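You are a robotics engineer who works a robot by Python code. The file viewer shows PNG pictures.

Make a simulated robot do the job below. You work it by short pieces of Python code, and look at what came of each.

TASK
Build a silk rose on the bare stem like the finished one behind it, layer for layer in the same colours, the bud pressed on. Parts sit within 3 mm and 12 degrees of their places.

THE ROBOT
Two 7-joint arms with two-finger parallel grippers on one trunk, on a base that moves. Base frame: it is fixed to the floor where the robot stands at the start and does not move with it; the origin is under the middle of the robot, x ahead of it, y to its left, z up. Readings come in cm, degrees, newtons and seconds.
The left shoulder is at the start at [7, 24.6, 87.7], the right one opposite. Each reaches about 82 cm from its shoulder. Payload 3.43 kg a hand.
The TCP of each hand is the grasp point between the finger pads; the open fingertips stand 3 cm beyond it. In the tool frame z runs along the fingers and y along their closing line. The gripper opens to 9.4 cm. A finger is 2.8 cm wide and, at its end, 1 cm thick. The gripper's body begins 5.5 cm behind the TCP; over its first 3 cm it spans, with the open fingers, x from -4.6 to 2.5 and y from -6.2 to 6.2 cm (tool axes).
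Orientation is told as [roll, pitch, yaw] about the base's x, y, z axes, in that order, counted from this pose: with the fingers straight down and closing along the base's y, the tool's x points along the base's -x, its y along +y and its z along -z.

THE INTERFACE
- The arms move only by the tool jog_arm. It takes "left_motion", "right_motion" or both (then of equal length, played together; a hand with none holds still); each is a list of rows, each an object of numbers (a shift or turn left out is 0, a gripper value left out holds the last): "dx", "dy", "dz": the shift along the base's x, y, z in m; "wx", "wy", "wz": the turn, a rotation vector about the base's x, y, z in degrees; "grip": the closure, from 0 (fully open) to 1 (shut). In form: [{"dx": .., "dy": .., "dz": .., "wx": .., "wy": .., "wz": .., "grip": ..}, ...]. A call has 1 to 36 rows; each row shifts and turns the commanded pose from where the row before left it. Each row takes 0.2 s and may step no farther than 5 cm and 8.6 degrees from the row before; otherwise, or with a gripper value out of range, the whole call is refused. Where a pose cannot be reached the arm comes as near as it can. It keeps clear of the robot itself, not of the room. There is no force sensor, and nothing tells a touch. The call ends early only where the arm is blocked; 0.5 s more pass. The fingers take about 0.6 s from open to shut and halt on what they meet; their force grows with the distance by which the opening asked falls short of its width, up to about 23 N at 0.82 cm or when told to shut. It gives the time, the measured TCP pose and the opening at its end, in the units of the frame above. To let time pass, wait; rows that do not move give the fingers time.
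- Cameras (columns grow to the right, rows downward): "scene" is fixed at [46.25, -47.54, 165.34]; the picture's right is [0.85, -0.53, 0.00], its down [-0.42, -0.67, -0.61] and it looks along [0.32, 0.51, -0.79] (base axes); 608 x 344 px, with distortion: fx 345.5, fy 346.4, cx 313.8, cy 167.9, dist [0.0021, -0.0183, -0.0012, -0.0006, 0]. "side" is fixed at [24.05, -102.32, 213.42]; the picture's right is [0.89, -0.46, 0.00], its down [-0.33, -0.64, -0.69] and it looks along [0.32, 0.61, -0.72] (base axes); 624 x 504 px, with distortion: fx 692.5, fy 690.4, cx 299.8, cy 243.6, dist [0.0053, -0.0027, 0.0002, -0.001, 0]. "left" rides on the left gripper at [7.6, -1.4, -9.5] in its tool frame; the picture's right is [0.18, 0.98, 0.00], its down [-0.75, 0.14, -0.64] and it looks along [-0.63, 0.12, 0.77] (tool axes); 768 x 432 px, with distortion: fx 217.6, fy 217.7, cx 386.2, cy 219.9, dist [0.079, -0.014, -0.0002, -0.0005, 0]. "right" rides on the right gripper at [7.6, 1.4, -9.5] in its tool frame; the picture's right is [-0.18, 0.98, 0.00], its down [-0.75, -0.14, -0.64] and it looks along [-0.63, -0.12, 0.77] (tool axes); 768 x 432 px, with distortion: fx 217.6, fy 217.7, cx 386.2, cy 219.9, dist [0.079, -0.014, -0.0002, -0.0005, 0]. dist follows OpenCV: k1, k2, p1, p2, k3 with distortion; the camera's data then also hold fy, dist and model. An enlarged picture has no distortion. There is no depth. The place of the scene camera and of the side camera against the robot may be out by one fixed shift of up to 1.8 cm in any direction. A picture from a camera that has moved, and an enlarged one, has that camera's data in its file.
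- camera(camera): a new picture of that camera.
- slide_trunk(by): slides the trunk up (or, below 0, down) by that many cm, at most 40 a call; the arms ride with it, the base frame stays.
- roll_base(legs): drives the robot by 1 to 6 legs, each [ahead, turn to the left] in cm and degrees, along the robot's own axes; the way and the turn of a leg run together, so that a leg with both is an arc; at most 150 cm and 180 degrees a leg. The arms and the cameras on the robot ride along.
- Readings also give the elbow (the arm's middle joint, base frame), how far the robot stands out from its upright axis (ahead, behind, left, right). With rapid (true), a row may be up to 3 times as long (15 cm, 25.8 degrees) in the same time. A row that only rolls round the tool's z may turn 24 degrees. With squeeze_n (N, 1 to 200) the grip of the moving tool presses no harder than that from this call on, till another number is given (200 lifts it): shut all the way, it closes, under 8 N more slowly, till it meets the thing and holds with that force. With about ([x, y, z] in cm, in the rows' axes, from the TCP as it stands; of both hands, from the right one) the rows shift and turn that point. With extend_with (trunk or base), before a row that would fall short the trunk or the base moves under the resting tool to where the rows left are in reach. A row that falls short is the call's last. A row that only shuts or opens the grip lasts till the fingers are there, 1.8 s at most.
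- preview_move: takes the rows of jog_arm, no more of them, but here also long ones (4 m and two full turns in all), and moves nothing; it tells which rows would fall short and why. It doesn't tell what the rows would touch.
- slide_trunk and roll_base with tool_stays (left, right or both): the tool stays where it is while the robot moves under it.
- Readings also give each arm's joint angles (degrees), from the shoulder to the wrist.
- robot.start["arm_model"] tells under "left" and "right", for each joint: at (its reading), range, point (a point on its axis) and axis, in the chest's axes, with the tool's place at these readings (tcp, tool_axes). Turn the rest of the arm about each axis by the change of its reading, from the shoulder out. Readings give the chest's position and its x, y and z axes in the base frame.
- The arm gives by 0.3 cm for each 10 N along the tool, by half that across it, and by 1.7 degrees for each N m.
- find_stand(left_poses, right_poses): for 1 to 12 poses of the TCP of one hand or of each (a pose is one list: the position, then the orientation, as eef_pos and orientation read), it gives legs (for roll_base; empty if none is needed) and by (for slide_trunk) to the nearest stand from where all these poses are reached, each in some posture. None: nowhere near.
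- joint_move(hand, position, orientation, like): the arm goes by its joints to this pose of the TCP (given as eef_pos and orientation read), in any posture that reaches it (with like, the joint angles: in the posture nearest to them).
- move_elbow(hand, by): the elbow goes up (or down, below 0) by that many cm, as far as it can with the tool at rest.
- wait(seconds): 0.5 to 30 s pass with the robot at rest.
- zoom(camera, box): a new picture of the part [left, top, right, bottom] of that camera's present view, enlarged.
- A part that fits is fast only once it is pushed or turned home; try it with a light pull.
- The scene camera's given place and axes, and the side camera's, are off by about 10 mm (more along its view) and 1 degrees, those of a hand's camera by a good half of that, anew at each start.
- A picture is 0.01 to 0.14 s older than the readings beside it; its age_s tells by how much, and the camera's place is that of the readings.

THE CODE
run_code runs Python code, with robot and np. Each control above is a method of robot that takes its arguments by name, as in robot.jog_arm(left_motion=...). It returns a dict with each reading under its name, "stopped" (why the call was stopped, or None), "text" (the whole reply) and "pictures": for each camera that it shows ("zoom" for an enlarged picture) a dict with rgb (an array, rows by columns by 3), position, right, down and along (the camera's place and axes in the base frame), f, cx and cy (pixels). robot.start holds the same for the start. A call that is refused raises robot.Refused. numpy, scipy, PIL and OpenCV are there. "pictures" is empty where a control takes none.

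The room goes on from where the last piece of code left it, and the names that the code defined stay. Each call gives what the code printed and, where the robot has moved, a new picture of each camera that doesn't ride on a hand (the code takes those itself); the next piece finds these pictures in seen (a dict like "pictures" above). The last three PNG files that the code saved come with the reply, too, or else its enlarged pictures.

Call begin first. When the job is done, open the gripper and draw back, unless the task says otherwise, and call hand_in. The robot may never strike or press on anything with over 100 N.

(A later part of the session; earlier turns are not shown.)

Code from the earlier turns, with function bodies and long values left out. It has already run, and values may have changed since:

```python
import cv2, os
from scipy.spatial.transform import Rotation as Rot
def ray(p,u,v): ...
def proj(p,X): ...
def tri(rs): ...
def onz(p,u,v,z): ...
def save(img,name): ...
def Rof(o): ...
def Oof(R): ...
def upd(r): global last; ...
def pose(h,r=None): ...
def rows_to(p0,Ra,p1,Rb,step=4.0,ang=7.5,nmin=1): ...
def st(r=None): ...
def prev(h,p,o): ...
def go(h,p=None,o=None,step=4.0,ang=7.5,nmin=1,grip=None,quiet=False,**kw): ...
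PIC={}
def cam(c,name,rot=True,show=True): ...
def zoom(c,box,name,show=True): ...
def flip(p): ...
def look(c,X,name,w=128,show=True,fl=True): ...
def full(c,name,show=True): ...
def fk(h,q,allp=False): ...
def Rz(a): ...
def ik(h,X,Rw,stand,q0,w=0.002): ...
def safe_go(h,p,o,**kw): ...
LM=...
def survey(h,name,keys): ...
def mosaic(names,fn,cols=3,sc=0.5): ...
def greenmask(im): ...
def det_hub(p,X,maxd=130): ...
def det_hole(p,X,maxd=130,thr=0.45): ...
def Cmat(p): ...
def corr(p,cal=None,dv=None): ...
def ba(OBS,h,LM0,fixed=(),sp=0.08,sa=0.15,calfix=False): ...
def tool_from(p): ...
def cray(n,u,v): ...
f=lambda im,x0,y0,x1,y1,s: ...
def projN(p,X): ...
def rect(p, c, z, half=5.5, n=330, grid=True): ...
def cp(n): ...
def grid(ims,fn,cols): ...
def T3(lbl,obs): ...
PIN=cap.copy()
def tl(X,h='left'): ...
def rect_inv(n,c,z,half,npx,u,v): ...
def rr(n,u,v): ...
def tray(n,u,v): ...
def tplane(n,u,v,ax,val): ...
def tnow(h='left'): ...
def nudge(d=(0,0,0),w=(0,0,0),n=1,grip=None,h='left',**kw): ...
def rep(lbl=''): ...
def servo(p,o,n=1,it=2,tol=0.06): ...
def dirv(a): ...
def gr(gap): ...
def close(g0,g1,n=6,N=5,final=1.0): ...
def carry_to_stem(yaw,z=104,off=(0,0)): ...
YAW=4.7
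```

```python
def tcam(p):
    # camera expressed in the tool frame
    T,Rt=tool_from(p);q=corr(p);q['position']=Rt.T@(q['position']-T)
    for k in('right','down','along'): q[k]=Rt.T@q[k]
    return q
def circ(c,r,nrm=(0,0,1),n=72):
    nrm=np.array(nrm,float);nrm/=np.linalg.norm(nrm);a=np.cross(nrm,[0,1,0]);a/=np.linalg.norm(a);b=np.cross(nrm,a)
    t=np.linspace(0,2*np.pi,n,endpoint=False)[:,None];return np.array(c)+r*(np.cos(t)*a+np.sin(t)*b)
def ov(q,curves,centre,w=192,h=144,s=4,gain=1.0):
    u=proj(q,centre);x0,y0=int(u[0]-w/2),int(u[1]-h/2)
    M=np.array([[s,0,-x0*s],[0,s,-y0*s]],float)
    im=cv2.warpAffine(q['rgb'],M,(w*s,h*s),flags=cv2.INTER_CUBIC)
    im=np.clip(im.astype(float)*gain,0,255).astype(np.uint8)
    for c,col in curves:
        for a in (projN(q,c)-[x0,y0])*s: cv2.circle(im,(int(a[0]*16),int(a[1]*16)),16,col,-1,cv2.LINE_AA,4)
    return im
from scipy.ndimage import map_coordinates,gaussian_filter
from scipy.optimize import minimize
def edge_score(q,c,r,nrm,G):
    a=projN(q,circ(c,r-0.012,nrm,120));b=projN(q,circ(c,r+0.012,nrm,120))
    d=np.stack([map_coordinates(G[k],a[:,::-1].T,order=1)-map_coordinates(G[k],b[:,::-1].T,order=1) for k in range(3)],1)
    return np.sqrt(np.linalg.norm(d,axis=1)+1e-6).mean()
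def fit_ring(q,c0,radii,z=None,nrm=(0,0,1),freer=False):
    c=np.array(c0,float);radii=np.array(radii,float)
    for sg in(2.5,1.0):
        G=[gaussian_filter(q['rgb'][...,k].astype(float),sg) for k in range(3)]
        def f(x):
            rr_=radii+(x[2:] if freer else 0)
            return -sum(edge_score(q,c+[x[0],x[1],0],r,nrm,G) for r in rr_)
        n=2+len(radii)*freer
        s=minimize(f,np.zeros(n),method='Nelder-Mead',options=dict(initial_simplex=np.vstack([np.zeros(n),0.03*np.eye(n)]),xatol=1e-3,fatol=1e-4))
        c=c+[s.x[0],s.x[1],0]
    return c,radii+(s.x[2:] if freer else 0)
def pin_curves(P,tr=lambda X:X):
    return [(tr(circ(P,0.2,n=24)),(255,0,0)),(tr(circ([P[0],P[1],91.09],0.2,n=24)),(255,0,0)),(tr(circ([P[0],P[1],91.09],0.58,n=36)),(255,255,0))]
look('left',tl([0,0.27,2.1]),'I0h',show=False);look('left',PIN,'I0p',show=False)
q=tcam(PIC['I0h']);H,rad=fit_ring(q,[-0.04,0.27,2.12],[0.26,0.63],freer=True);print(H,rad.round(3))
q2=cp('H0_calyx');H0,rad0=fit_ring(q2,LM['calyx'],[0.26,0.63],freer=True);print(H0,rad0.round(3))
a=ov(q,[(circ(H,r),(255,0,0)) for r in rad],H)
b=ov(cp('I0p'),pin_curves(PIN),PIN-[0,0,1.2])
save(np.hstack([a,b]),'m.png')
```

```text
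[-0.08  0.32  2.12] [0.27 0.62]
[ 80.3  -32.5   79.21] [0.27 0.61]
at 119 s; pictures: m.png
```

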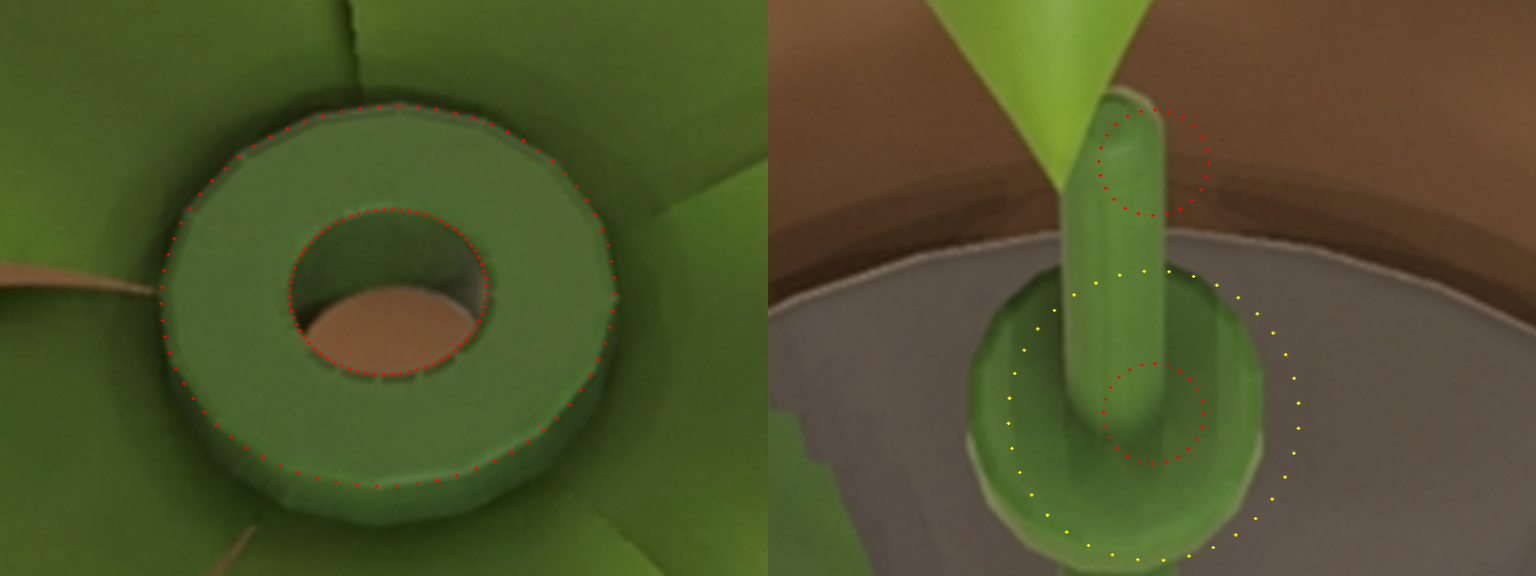

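```python
q=cp('I0p');u=proj(q,PIN)+np.array([-41,-22])/4
Pn=onz(q,*u,PIN[2]);print('pin in this view',Pn,Pn-PIN)
T,Rt=tool_from(PIC['I0p']);hub=T+Rt@H;print('hub',hub)
d=np.array([Pn[0]-hub[0],Pn[1]-hub[1],0]);print(d)
w=Rot.from_matrix(Rof([0,0,YAW])@Rt.T).as_rotvec(degrees=True)*0
nudge(d+[0,0,-3.5],w,n=6);T,Rt=rep();print('hub',T+Rt@H)
look('left',PIN-[0,0,3],'I1z',w=200);look('right',PIN+[0,0,2],'I1r',w=128)
```

```text
pin in this view [74.73 34.43 93.52] [0.04 0.17 0.  ]
hub [74.71 34.86 99.99]
[ 0.01 -0.43  0.  ]
 TCP [74.69 33.89 98.53] ori [-0.18 -0.29  4.9 ] eef [74.79, 33.86, 98.6] gap 4.79 t 120.5
hub [74.76 34.21 96.41]
at 120 s; pictures: scene, side, I1z.png, I1r.png
```

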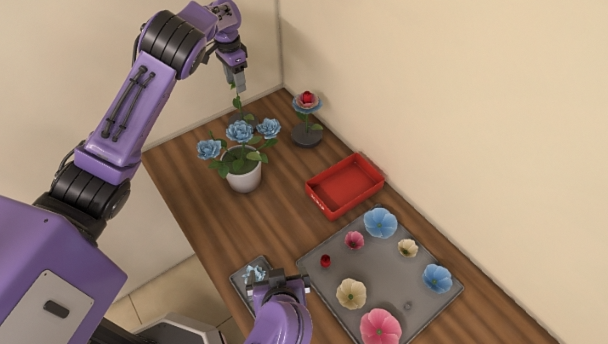

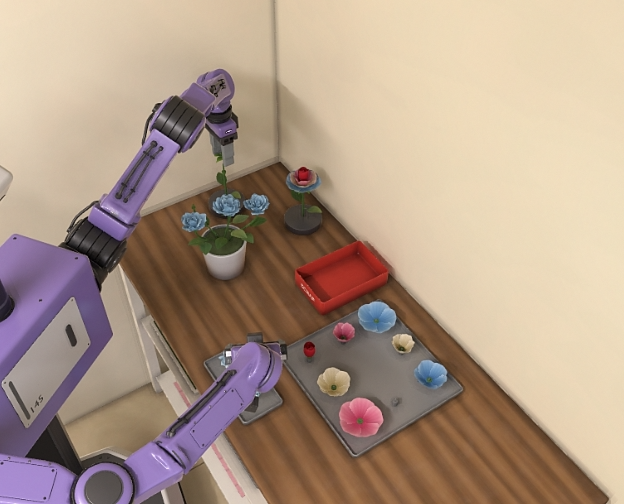

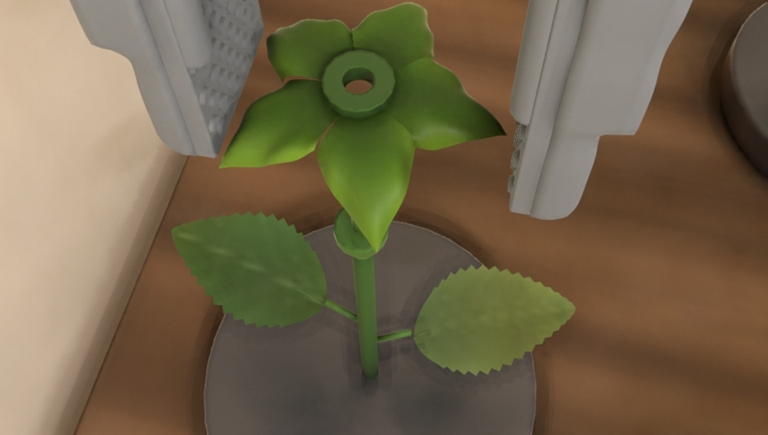

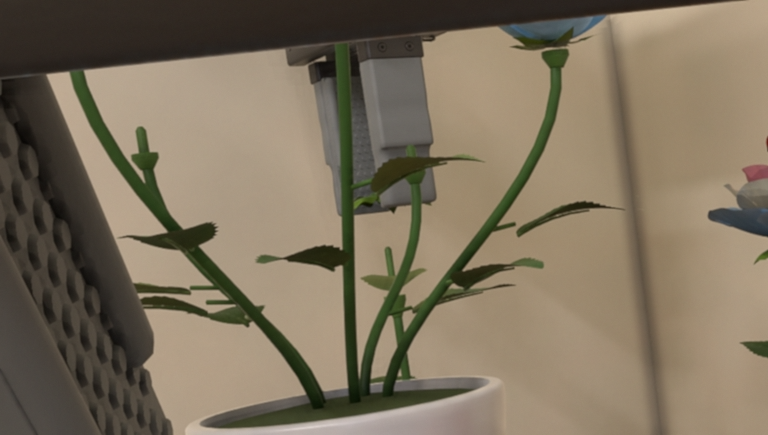

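```python
look('left',[PIN[0],PIN[1],82],'I1d',w=220,show=False)
q=cp('I1d')
c,r_=fit_ring(q,[PIN[0],PIN[1],80.3],[5.3],freer=True);print(c,r_)
for n in ['I0z','I1z','E0_pin','E1_pin','E3_pin','D0_pin']:
    print(n,fit_ring(cp(n),[PIN[0],PIN[1]+(0.15 if n=='I0z' else 0),80.3],r_))
print('base',T3('b',[('I1z',370,374),('E3',360,325)]))
a=ov(q,[(circ(c,r_[0]),(255,0,0)),(circ(c,0.25),(255,0,0))],c,w=384,h=432//1,s=2)
look('left',PIN-[0,0,2],'I1p',show=False)
b=ov(cp('I1p'),pin_curves(PIN),PIN-[0,0,2],w=192,h=216)
save(np.hstack([a,b]),'m.png')
```

```text
[74.65 34.38 80.3 ] [5.29]
I0z (array([74.59, 34.34, 80.3 ]), array([5.29]))
I1z (array([74.64, 34.4 , 80.3 ]), array([5.29]))
E0_pin (array([74.59, 34.21, 80.3 ]), array([5.29]))
E1_pin (array([74.96, 34.09, 80.3 ]), array([5.29]))
E3_pin (array([74.76, 34.42, 80.3 ]), array([5.29]))
D0_pin (array([74.57, 34.17, 80.3 ]), array([5.29]))
b [74.56 34.13 81.21] [0.24, 0.24]
base [74.56 34.13 81.21]
at 120 s; pictures: m.png
```

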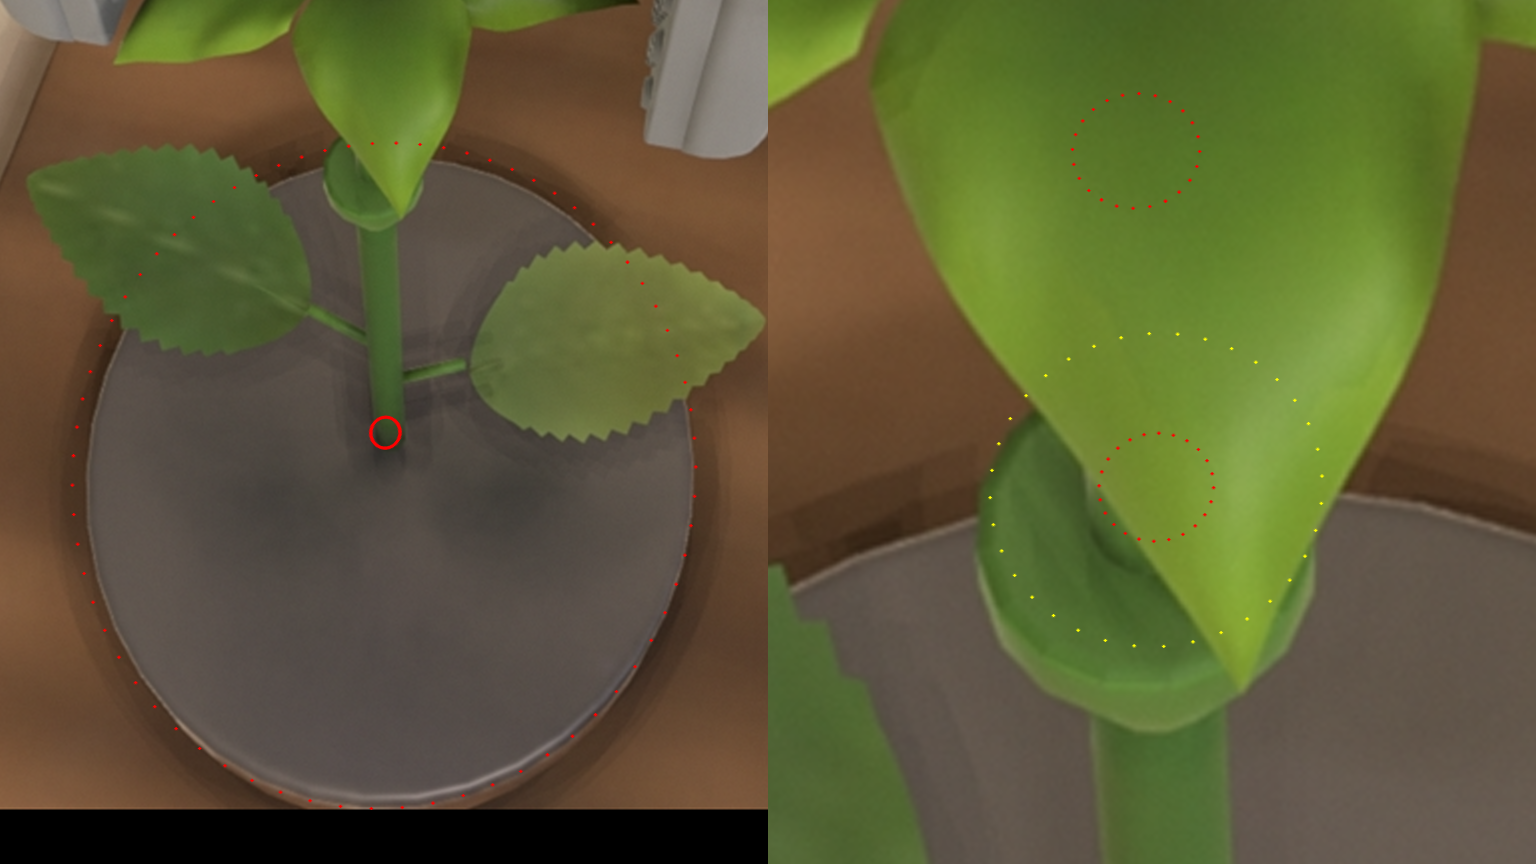

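```python
nudge([-0.10,0.08,-2.0],n=6);T,Rt=rep();print('hub',T+Rt@H)
def hubview(n,H,rad=(0.27,0.62),gain=1.3,w=128):
    T,Rt=tnow();look('left',T+Rt@H,n,show=False);q=tcam(PIC[n])
    Hn,_=fit_ring(q,H,rad);print('hub refit',Hn)
    tr=lambda X:(X-T)@Rt
    return ov(q,[(circ(Hn,r),(255,255,255)) for r in rad]+pin_curves(PIN,tr)[:1],Hn,w=128,h=108,s=6,gain=gain)
a=hubview('I2h',H)
look('left',PIN-[0,0,3],'I2z',w=200);look('right',PIN+[0,0,1],'I2r',w=64)
save(a,'m.png')
```

```text
TCP [74.61 33.93 96.43] ori [-0.15 -0.32  4.95] eef [74.59, 33.88, 96.68] gap 4.79 t 122.1
hub [74.67 34.26 94.31]
hub refit [-0.08  0.33  2.12]
at 122 s; pictures: scene, side, I2z.png, I2r.png, m.png
```

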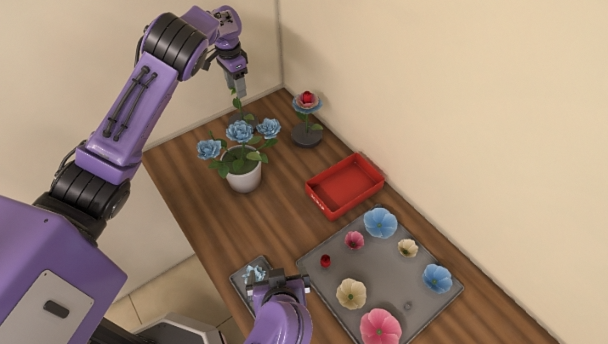

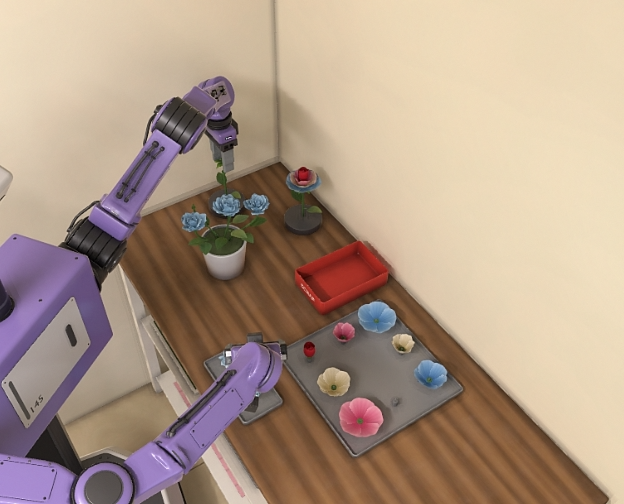

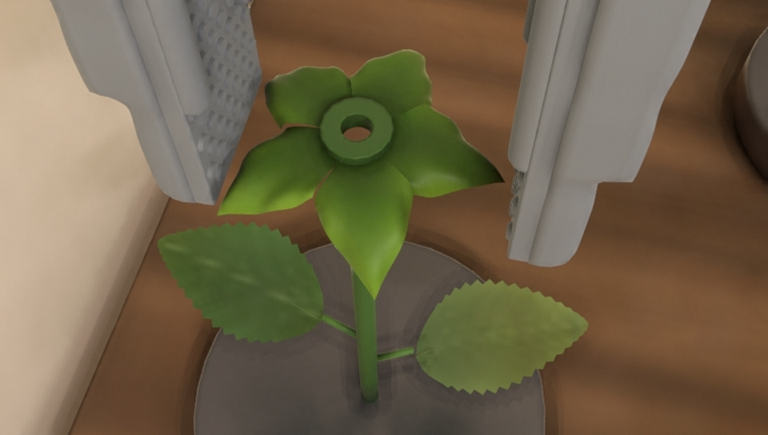

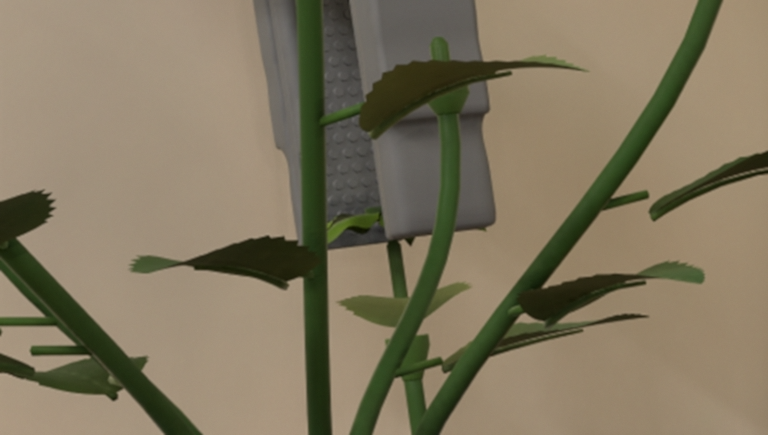

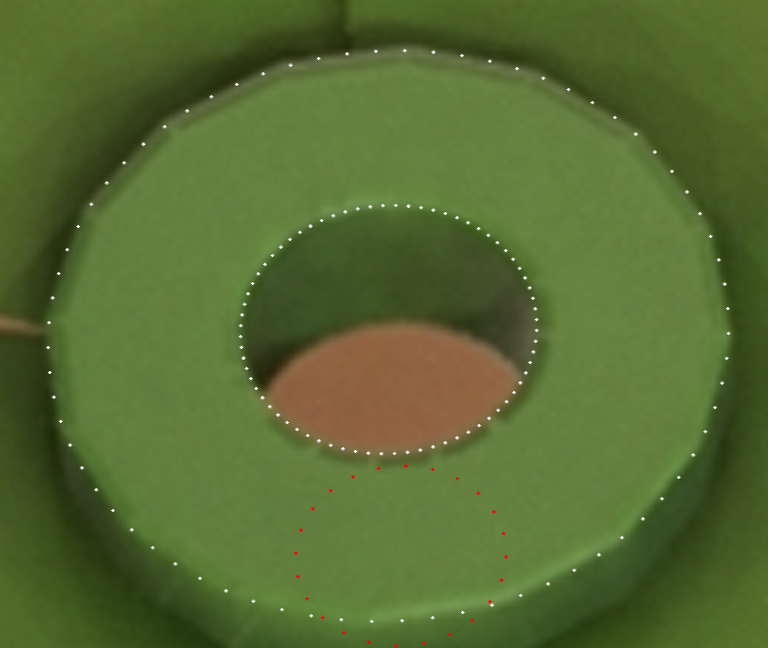

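```python
nudge([0,0,-0.3],n=2);T,Rt=rep();print('hub',T+Rt@H)
a=hubview('I3h',H)
save(a,'m.png')
```

```text
TCP [74.65 34.   96.37] ori [-0.23 -0.33  4.98] eef [74.56, 33.95, 96.36] gap 4.79 t 122.7
hub [74.71 34.33 94.25]
hub refit [-0.08  0.33  2.12]
at 123 s; pictures: scene, side, m.png
```

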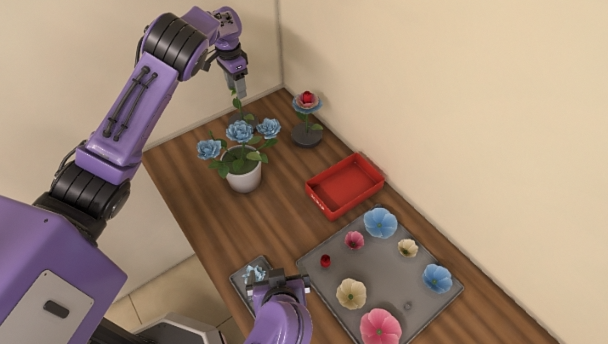

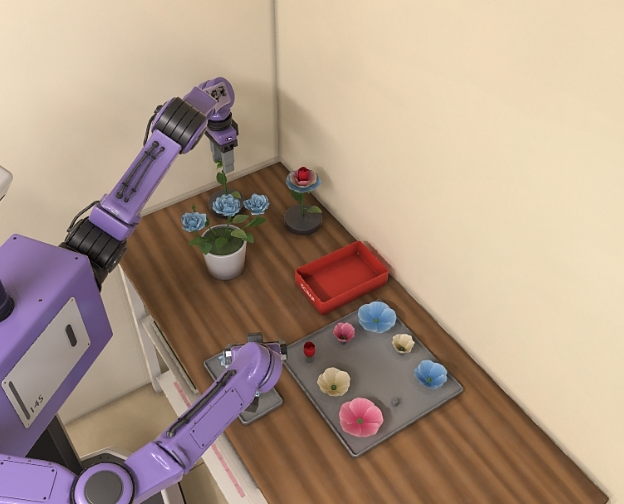

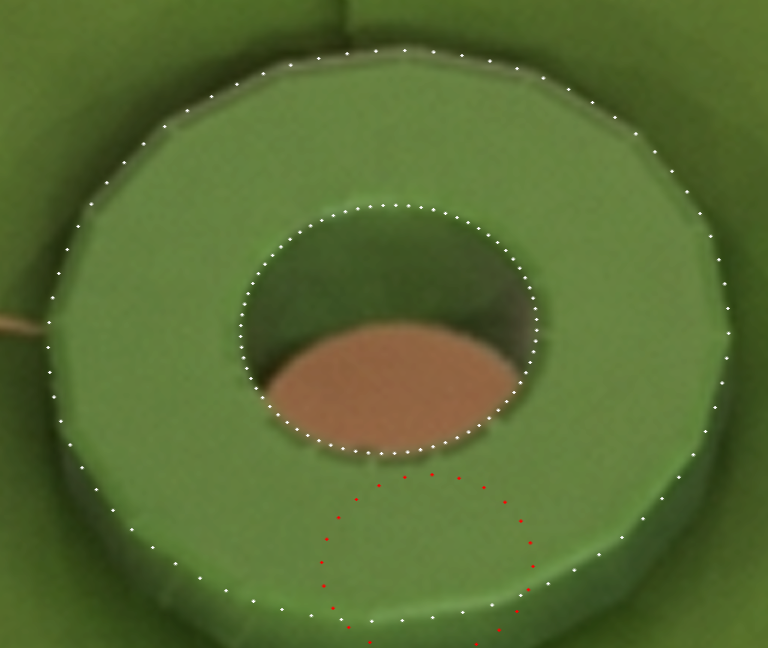

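```python
nudge(-0.55*dirv(YAW)+[0,0,0.1],n=2);T,Rt=rep();print('hub',T+Rt@H)
a=hubview('I4h',H)
look('right',PIN+[0,0,1],'I4r',w=64)
save(a,'m.png')
```

```text
TCP [74.1  33.81 96.36] ori [-0.22 -0.35  4.84] eef [74.13, 33.91, 96.41] gap 4.79 t 123.6
hub [74.17 34.13 94.24]
hub refit [-0.08  0.33  2.12]
at 124 s; pictures: scene, side, I4r.png, m.png
```

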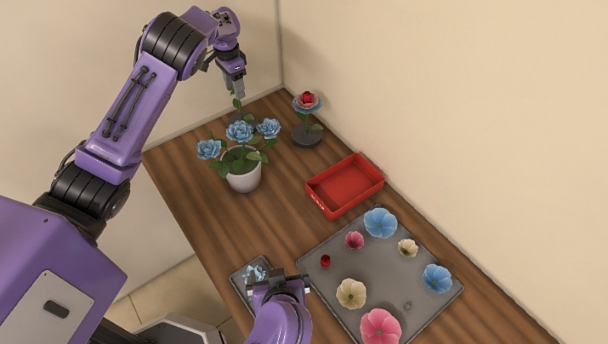

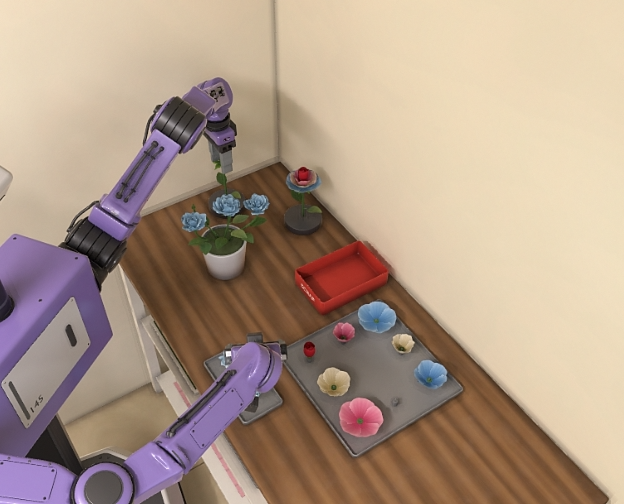

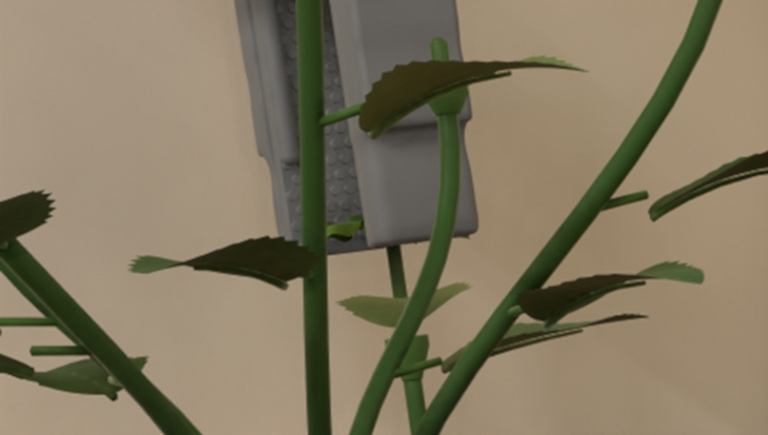

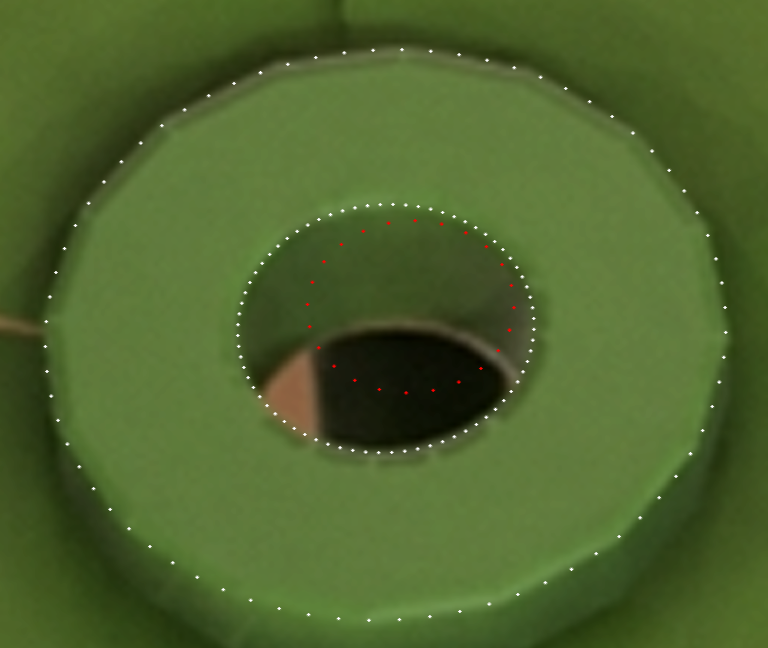

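```python
nudge(0.35*dirv(YAW),n=2);T,Rt=rep();print('hub',T+Rt@H)
a=hubview('I5h',H)
save(a,'m.png')
```

```text
TCP [74.34 33.86 96.45] ori [-0.26 -0.31  4.94] eef [74.39, 33.95, 96.36] gap 4.79 t 124.4
hub [74.4  34.18 94.33]
hub refit [-0.08  0.33  2.12]
at 124 s; pictures: scene, side, m.png
```

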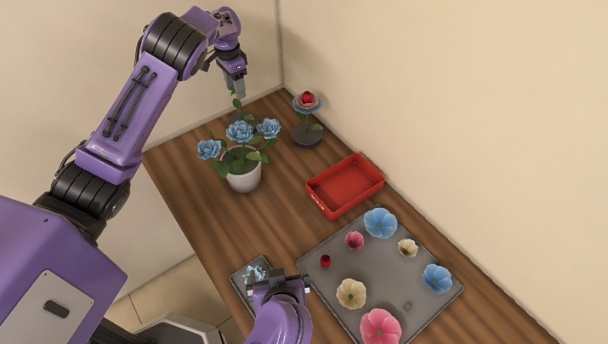

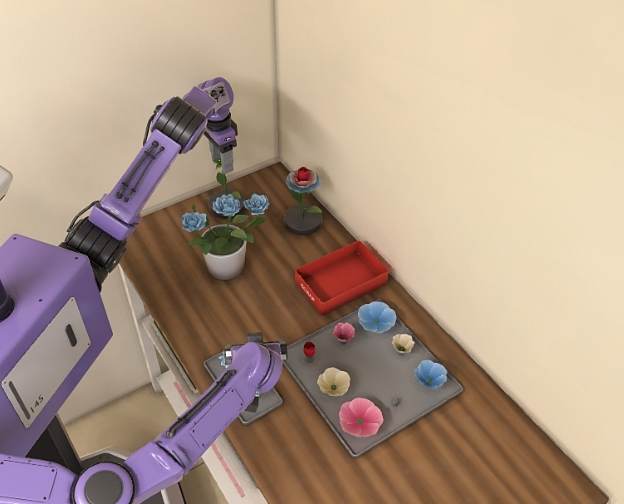

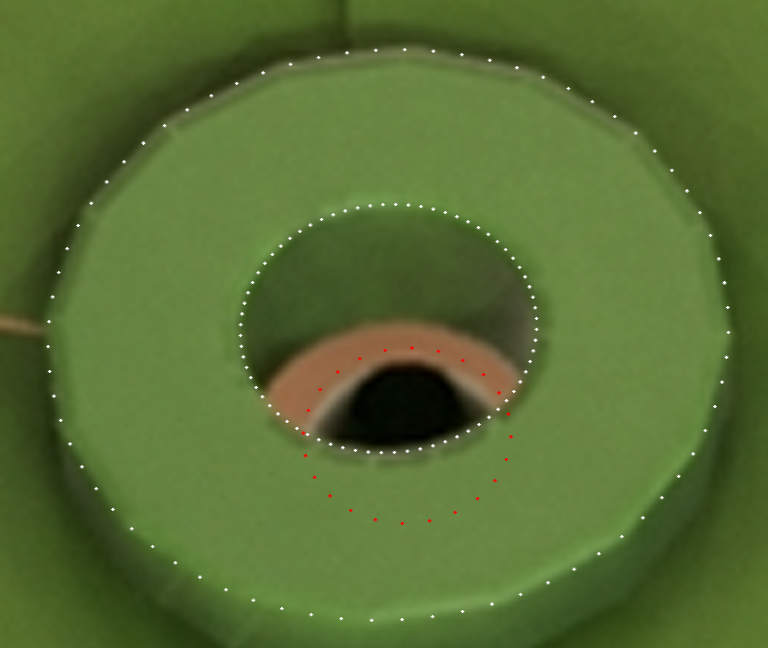

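```python
nudge([0.24,0.08,0],n=2)
nudge([0,0,-0.8],n=5);T,Rt=rep();print('hub',T+Rt@H)
a=hubview('I6h',H)
look('left',PIN-[0,0,3],'I6z',w=200)
save(a,'m.png')
```

```text
TCP [74.77 33.91 95.59] ori [-0.22 -0.34  4.93] eef [74.76, 34.02, 95.52] gap 4.79 t 126.4
hub [74.84 34.23 93.46]
hub refit [-0.08  0.33  2.12]
at 126 s; pictures: scene, side, I6z.png, m.png
```

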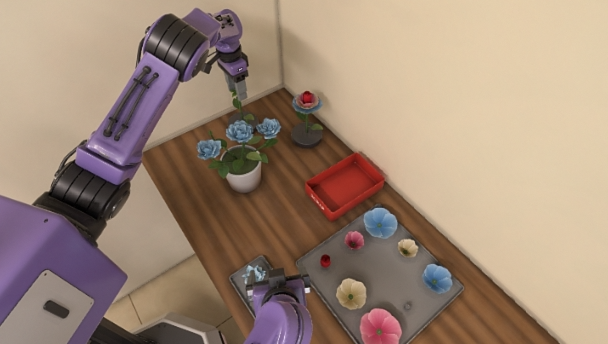

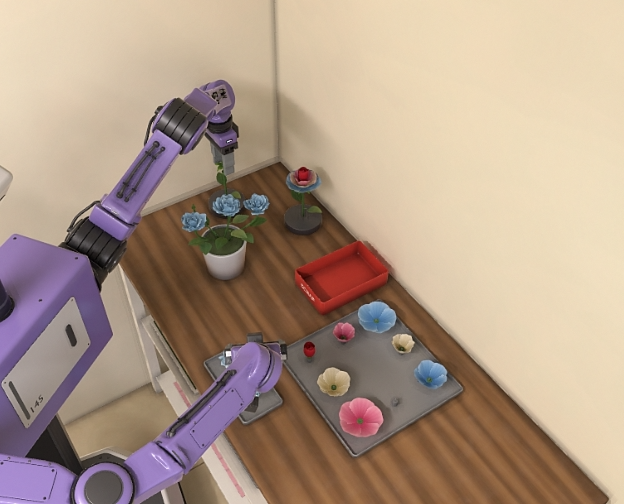

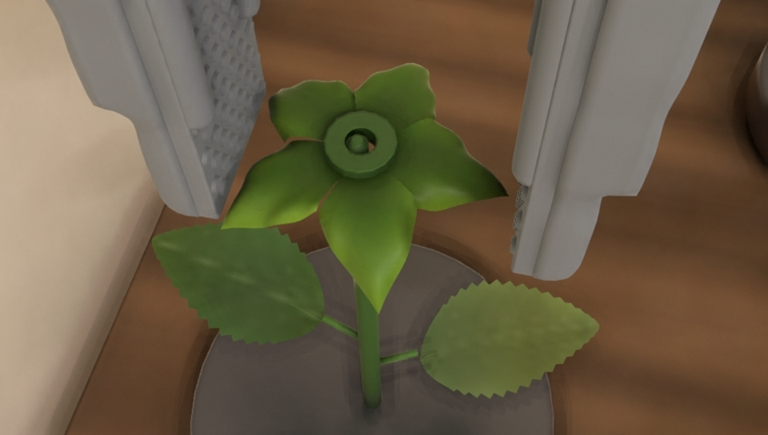

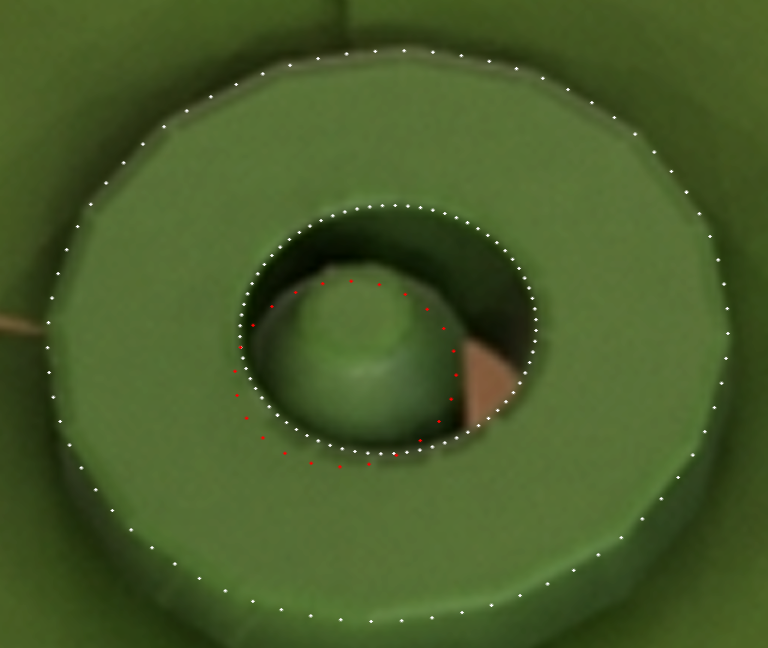

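```python
nudge([-0.05,0.05,0],n=1)
nudge([0,0,-1.0],n=5);T,Rt=rep();print('hub',T+Rt@H)
a=hubview('I7h',H)
nudge([0,0,-0.8],n=5);T,Rt=rep();print('hub',T+Rt@H)
b=hubview('I8h',H)
look('left',PIN-[0,0,3],'I8z',w=200)
save(np.hstack([a,b]),'m.png')
```

```text
TCP [74.6  34.15 94.73] ori [-0.17 -0.32  4.84] eef [74.66, 34.05, 94.7] gap 4.79 t 128.4
hub [74.67 34.48 92.61]
hub refit [-0.08  0.32  2.12]
 TCP [74.73 34.02 93.79] ori [-0.2  -0.34  4.9 ] eef [74.75, 34.04, 93.86] gap 4.79 t 129.7
hub [74.8  34.34 91.67]
hub refit [-0.07  0.32  2.12]
at 130 s; pictures: scene, side, I8z.png, m.png
```

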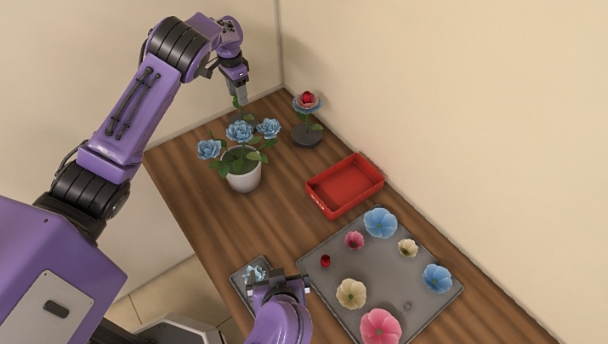

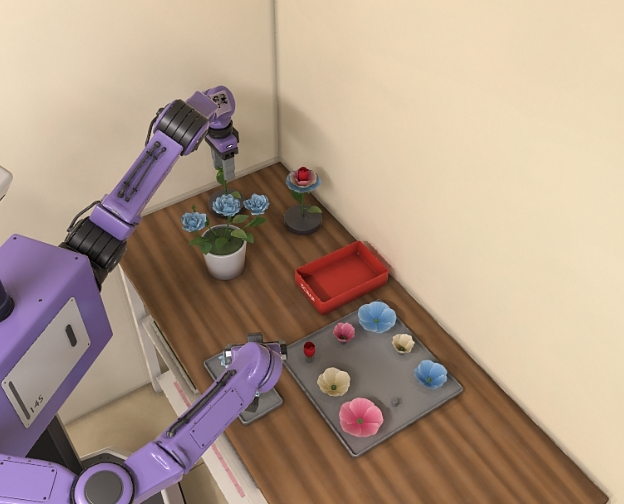

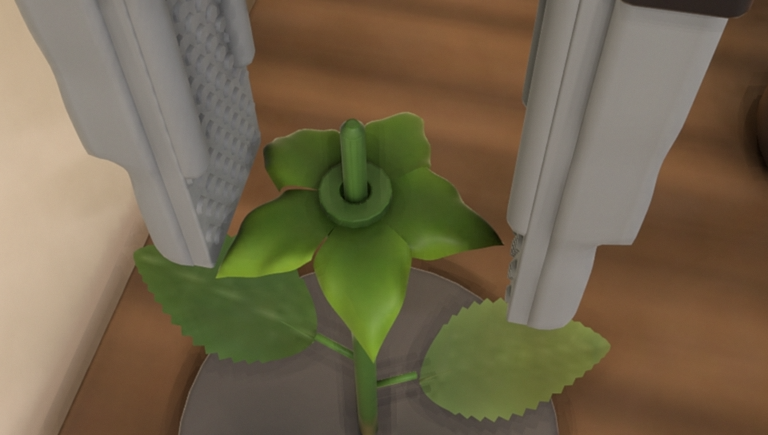

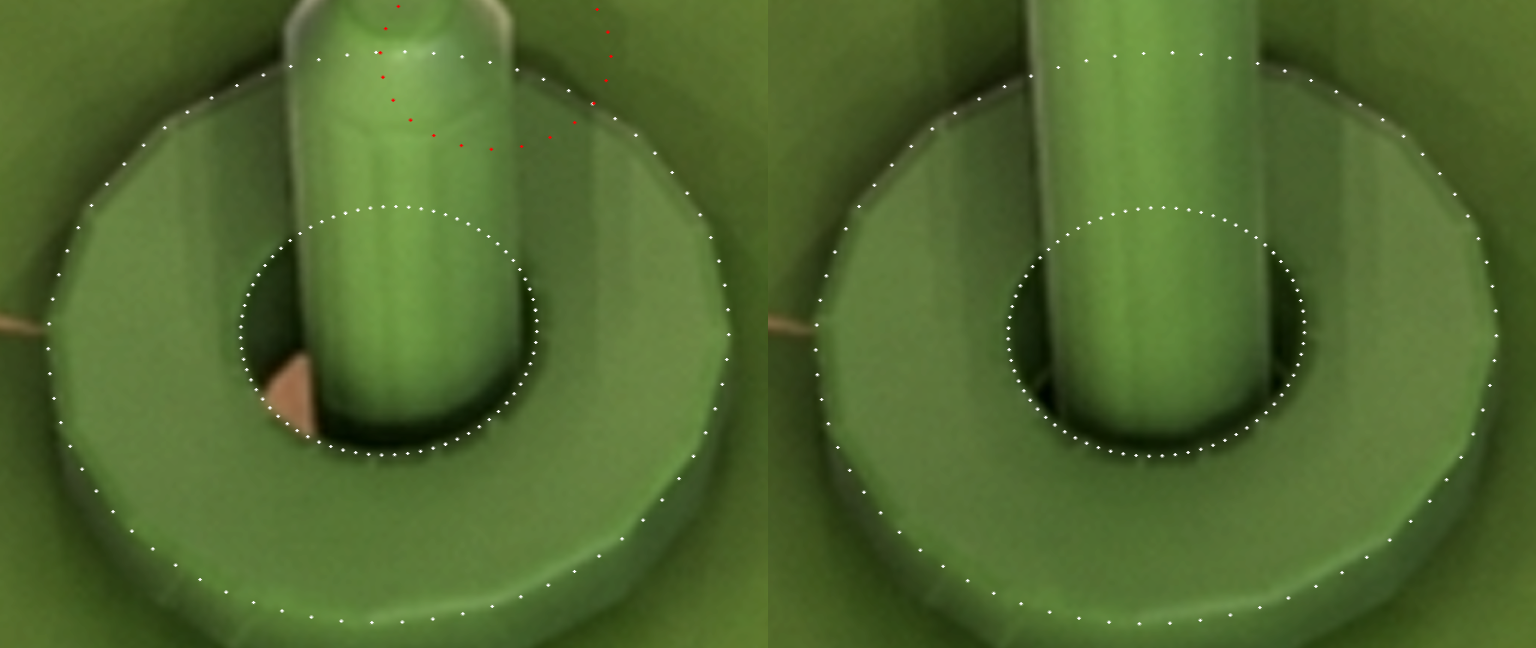

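```python
nudge([0,0,-0.12],n=1)
def opengrip(g0,g1,n=4):
    rows=[dict(dx=0,grip=gr(g)) for g in np.linspace(g0,g1,n)]+[dict(dx=0)]
    r=upd(robot.jog_arm(left_motion=rows));print('gap',r['left_finger_gap'],r['stopped'])
opengrip(5.2,7.0)
look('left',PIN-[0,0,3],'I9z',w=200);look('left',PIN-[0,0,2],'I9h',show=False)
q=cp('I9h');print(fit_ring(q,[PIN[0],PIN[1],91.5],[0.27,0.62]))
nudge([0,0,7],n=6);rep()
look('left',PIN-[0,0,2],'I10h');look('right',PIN-[0,0,1],'I10r',w=64)
```

```text
gap 6.96 None
(array([74.68, 34.31, 91.5 ]), array([0.27, 0.62]))
 TCP [ 74.57  33.99 100.64] ori [-0.19 -0.2   4.58] eef [74.64, 33.99, 100.61] gap 6.96 t 134.1
at 134 s; pictures: scene, side, I9z.png, I10h.png, I10r.png
```

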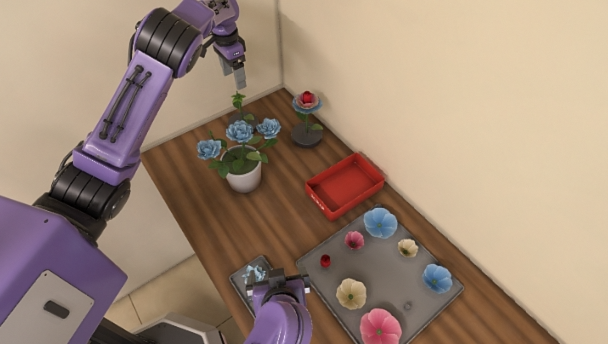

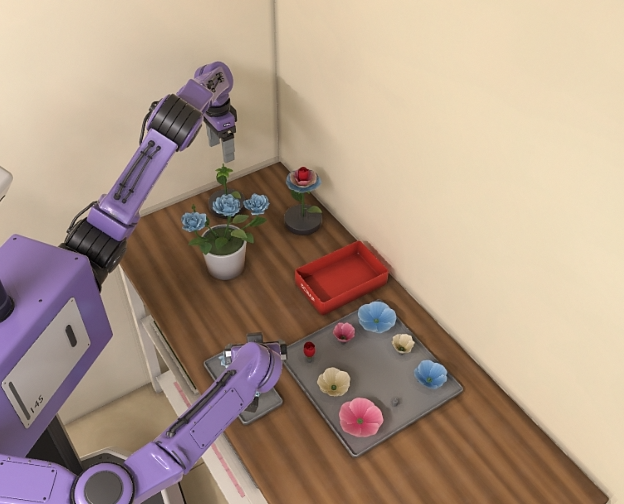

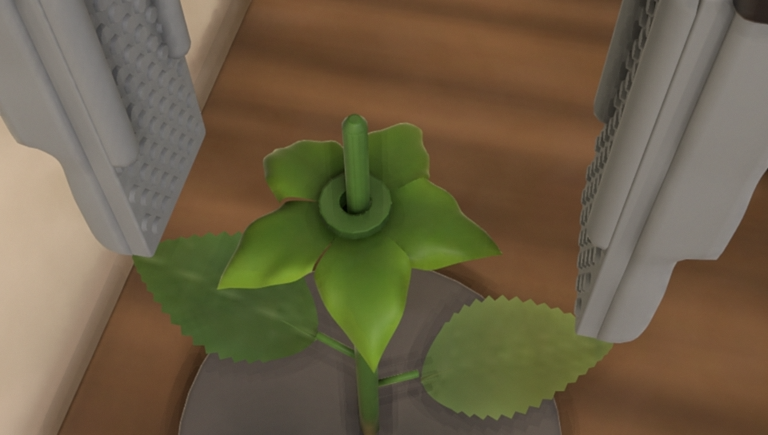

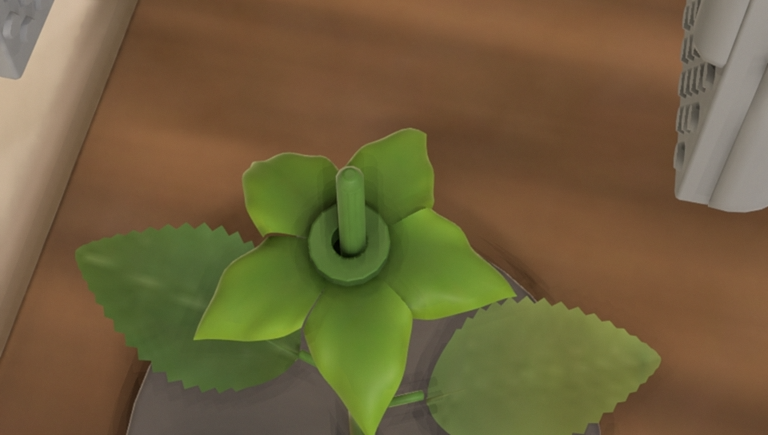

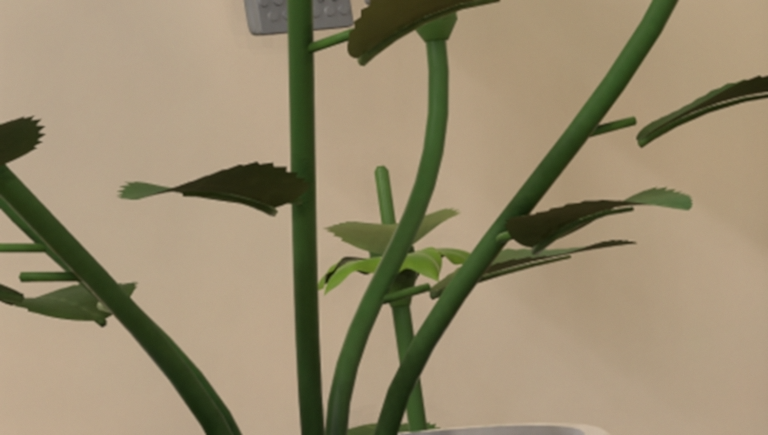

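```python
def outline(n,c,z,maskf,half=5.5,npx=660):
    im=rect(cp(n),c,z,half,npx,False).astype(float);m=maskf(im).astype(np.uint8)
    m=cv2.morphologyEx(m,cv2.MORPH_OPEN,np.ones((5,5),np.uint8))
    cs=cv2.findContours(m,cv2.RETR_EXTERNAL,cv2.CHAIN_APPROX_NONE)[0];cc=max(cs,key=cv2.contourArea)[:,0].astype(float)
    k=(npx-1)/2/half
    return np.stack([half-cc[:,1]/k,half-cc[:,0]/k],1)
bluem=lambda im:(im[...,2]>im[...,0]*1.08)&(im[...,2]>90)
def widths(P,psi):
    y=P@dirv(90+psi)[:2];x=P@dirv(psi)[:2];m=np.abs(x)<1.4
    return y[m].max(),y[m].min(),x[m][y[m].argmax()],x[m][y[m].argmin()]
for n in ['A11_blue','A1_blue','A9_blue']:
    P=outline(n,LM['blue'],82.0,bluem);print(n)
    for psi in (-60,-52,-43.5,-35,-25,-15,-7.5,0,10,20,28.5,36):
        w=widths(P,psi);print('  ',psi,np.round(w,2),'width %.2f centre %.2f'%(w[0]-w[1],(w[0]+w[1])/2))
```

```text
A11_blue
   -60 [ 4.45 -4.93 -0.58 -0.43] width 9.38 centre -0.24
   -52 [ 4.5  -4.82 -0.16 -1.03] width 9.32 centre -0.16
   -43.5 [ 4.52 -4.74  0.14  1.2 ] width 9.26 centre -0.11
   -35 [ 4.45 -4.87  0.5   0.48] width 9.32 centre -0.21
   -25 [ 4.34 -4.91  1.   -0.09] width 9.26 centre -0.29
   -15 [ 4.15 -4.85 -1.33 -0.71] width 8.99 centre -0.35
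   -7.5 [ 4.35 -4.72 -1.2  -1.14] width 9.07 centre -0.19
   0 [ 4.47 -4.63 -0.63 -0.38] width 9.10 centre -0.08
   10 [ 4.61 -4.58 -0.84 -0.7 ] width 9.19 centre 0.02
   20 [ 4.76 -4.43 -0.69 -0.88] width 9.19 centre 0.16
   28.5 [ 4.81 -4.43 -0.06  0.38] width 9.24 centre 0.19
   36 [ 4.79 -4.45  0.32  0.23] width 9.24 centre 0.17
A1_blue
   -60 [ 4.22 -5.06 -0.62 -0.4 ] width 9.28 centre -0.42
   -52 [ 4.28 -4.95 -0.2  -1.1 ] width 9.23 centre -0.34
   -43.5 [ 4.3  -4.89 -0.23  1.11] width 9.20 centre -0.29
   -35 [ 4.31 -5.01  0.01  0.46] width 9.32 centre -0.35
   -25 [ 4.33 -5.03  0.05 -0.19] width 9.36 centre -0.35
   -15 [ 4.28 -4.94  0.57 -0.81] width 9.22 centre -0.33
   -7.5 [ 4.18 -4.8   0.97 -1.33] width 8.97 centre -0.31
   0 [ 4.3  -4.68 -0.93 -0.26] width 8.98 centre -0.19
   10 [ 4.47 -4.6  -1.1  -0.8 ] width 9.07 centre -0.06
   20 [ 4.63 -4.43 -0.85 -0.98] width 9.06 centre 0.10
   28.5 [ 4.72 -4.41 -0.41  0.03] width 9.13 centre 0.15
   36 [ 4.73 -4.4   0.09 -0.12] width 9.14 centre 0.17
A9_blue
   -60 [ 4.3  -5.01 -0.61 -0.49] width 9.30 centre -0.36
   -52 [ 4.36 -4.89 -0.31 -1.18] width 9.25 centre -0.26
   -43.5 [ 4.38 -4.8  -0.05  1.02] width 9.18 centre -0.21
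   -35 [ 4.37 -4.9  -0.38  0.53] width 9.27 centre -0.26
   -25 [ 4.39 -4.92  0.23 -0.26] width 9.31 centre -0.26
   -15 [ 4.36 -4.83  0.36 -0.82] width 9.18 centre -0.23
   -7.5 [ 4.3  -4.69 -1.3  -1.14] width 8.99 centre -0.19
   0 [ 4.43 -4.6  -0.73 -0.43] width 9.03 centre -0.08
   10 [ 4.6  -4.53 -1.25 -0.72] width 9.13 centre 0.04
   20 [ 4.78 -4.37 -0.85 -0.96] width 9.14 centre 0.20
   28.5 [ 4.85 -4.28 -0.17  0.31] width 9.13 centre 0.29
   36 [ 4.85 -4.3   0.27  0.02] width 9.15 centre 0.27
at 134 s; pictures: none, as the robot has not moved
```

```python
def back_to_tray(p,o):
    for p_,o_ in [([76,28,114],[0,0,0]),([79,5,115],[0,0,0]),([82,-18,110],[0,0,o[2]/2]),(p,o)]:
        if safe_go('left',p_,o_,quiet=True) is None: return False
    return True
nudge([0,0,6],grip=0.0,squeeze_n=200)
back_to_tray([85,-15,96],[0,10,90])
rep();look('left',LM['blue']+[0,0,1],'J0',w=250)
safe_go('left',[86,-19,90],[0,0,45]);look('left',LM['blue']+[0,0,1],'J1',w=230)
safe_go('left',[86,-21,90],[0,0,-5]);look('left',LM['blue']+[0,0,1],'J2',w=230)
safe_go('left',[87,-23,91],[0,0,-60]);look('left',LM['blue']+[0,0,1],'J3',w=230)
mosaic(['J0','J1','J2','J3'],'m.png',2,1)
```

```text
TCP [ 85.03 -15.24  96.18] ori [-0.06 10.29 90.16] eef [85.02, -15.21, 96.15] gap 9.38 t 141.9
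left [86.13, -19.0, 89.98] [-0.1, 0.3, 45.0] gap 9.38 J [105.8, -0.1, -58.6, 65.1, 85.1, -83.4, 63.7] elb [54.11, -19.14, 119.08]
left [85.96, -20.93, 89.91] [0.0, -0.2, -4.9] gap 9.38 J [105.7, -0.9, -57.3, 63.2, 83.7, -83.0, 16.8] elb [53.83, -19.87, 119.07]
left [87.07, -23.13, 91.11] [-0.2, 0.1, -60.0] gap 9.38 J [105.1, 2.1, -55.6, 54.5, 81.3, -86.4, -31.3] elb [54.81, -18.48, 118.4]
at 148 s; pictures: scene, side, J2.png, J3.png, m.png
```

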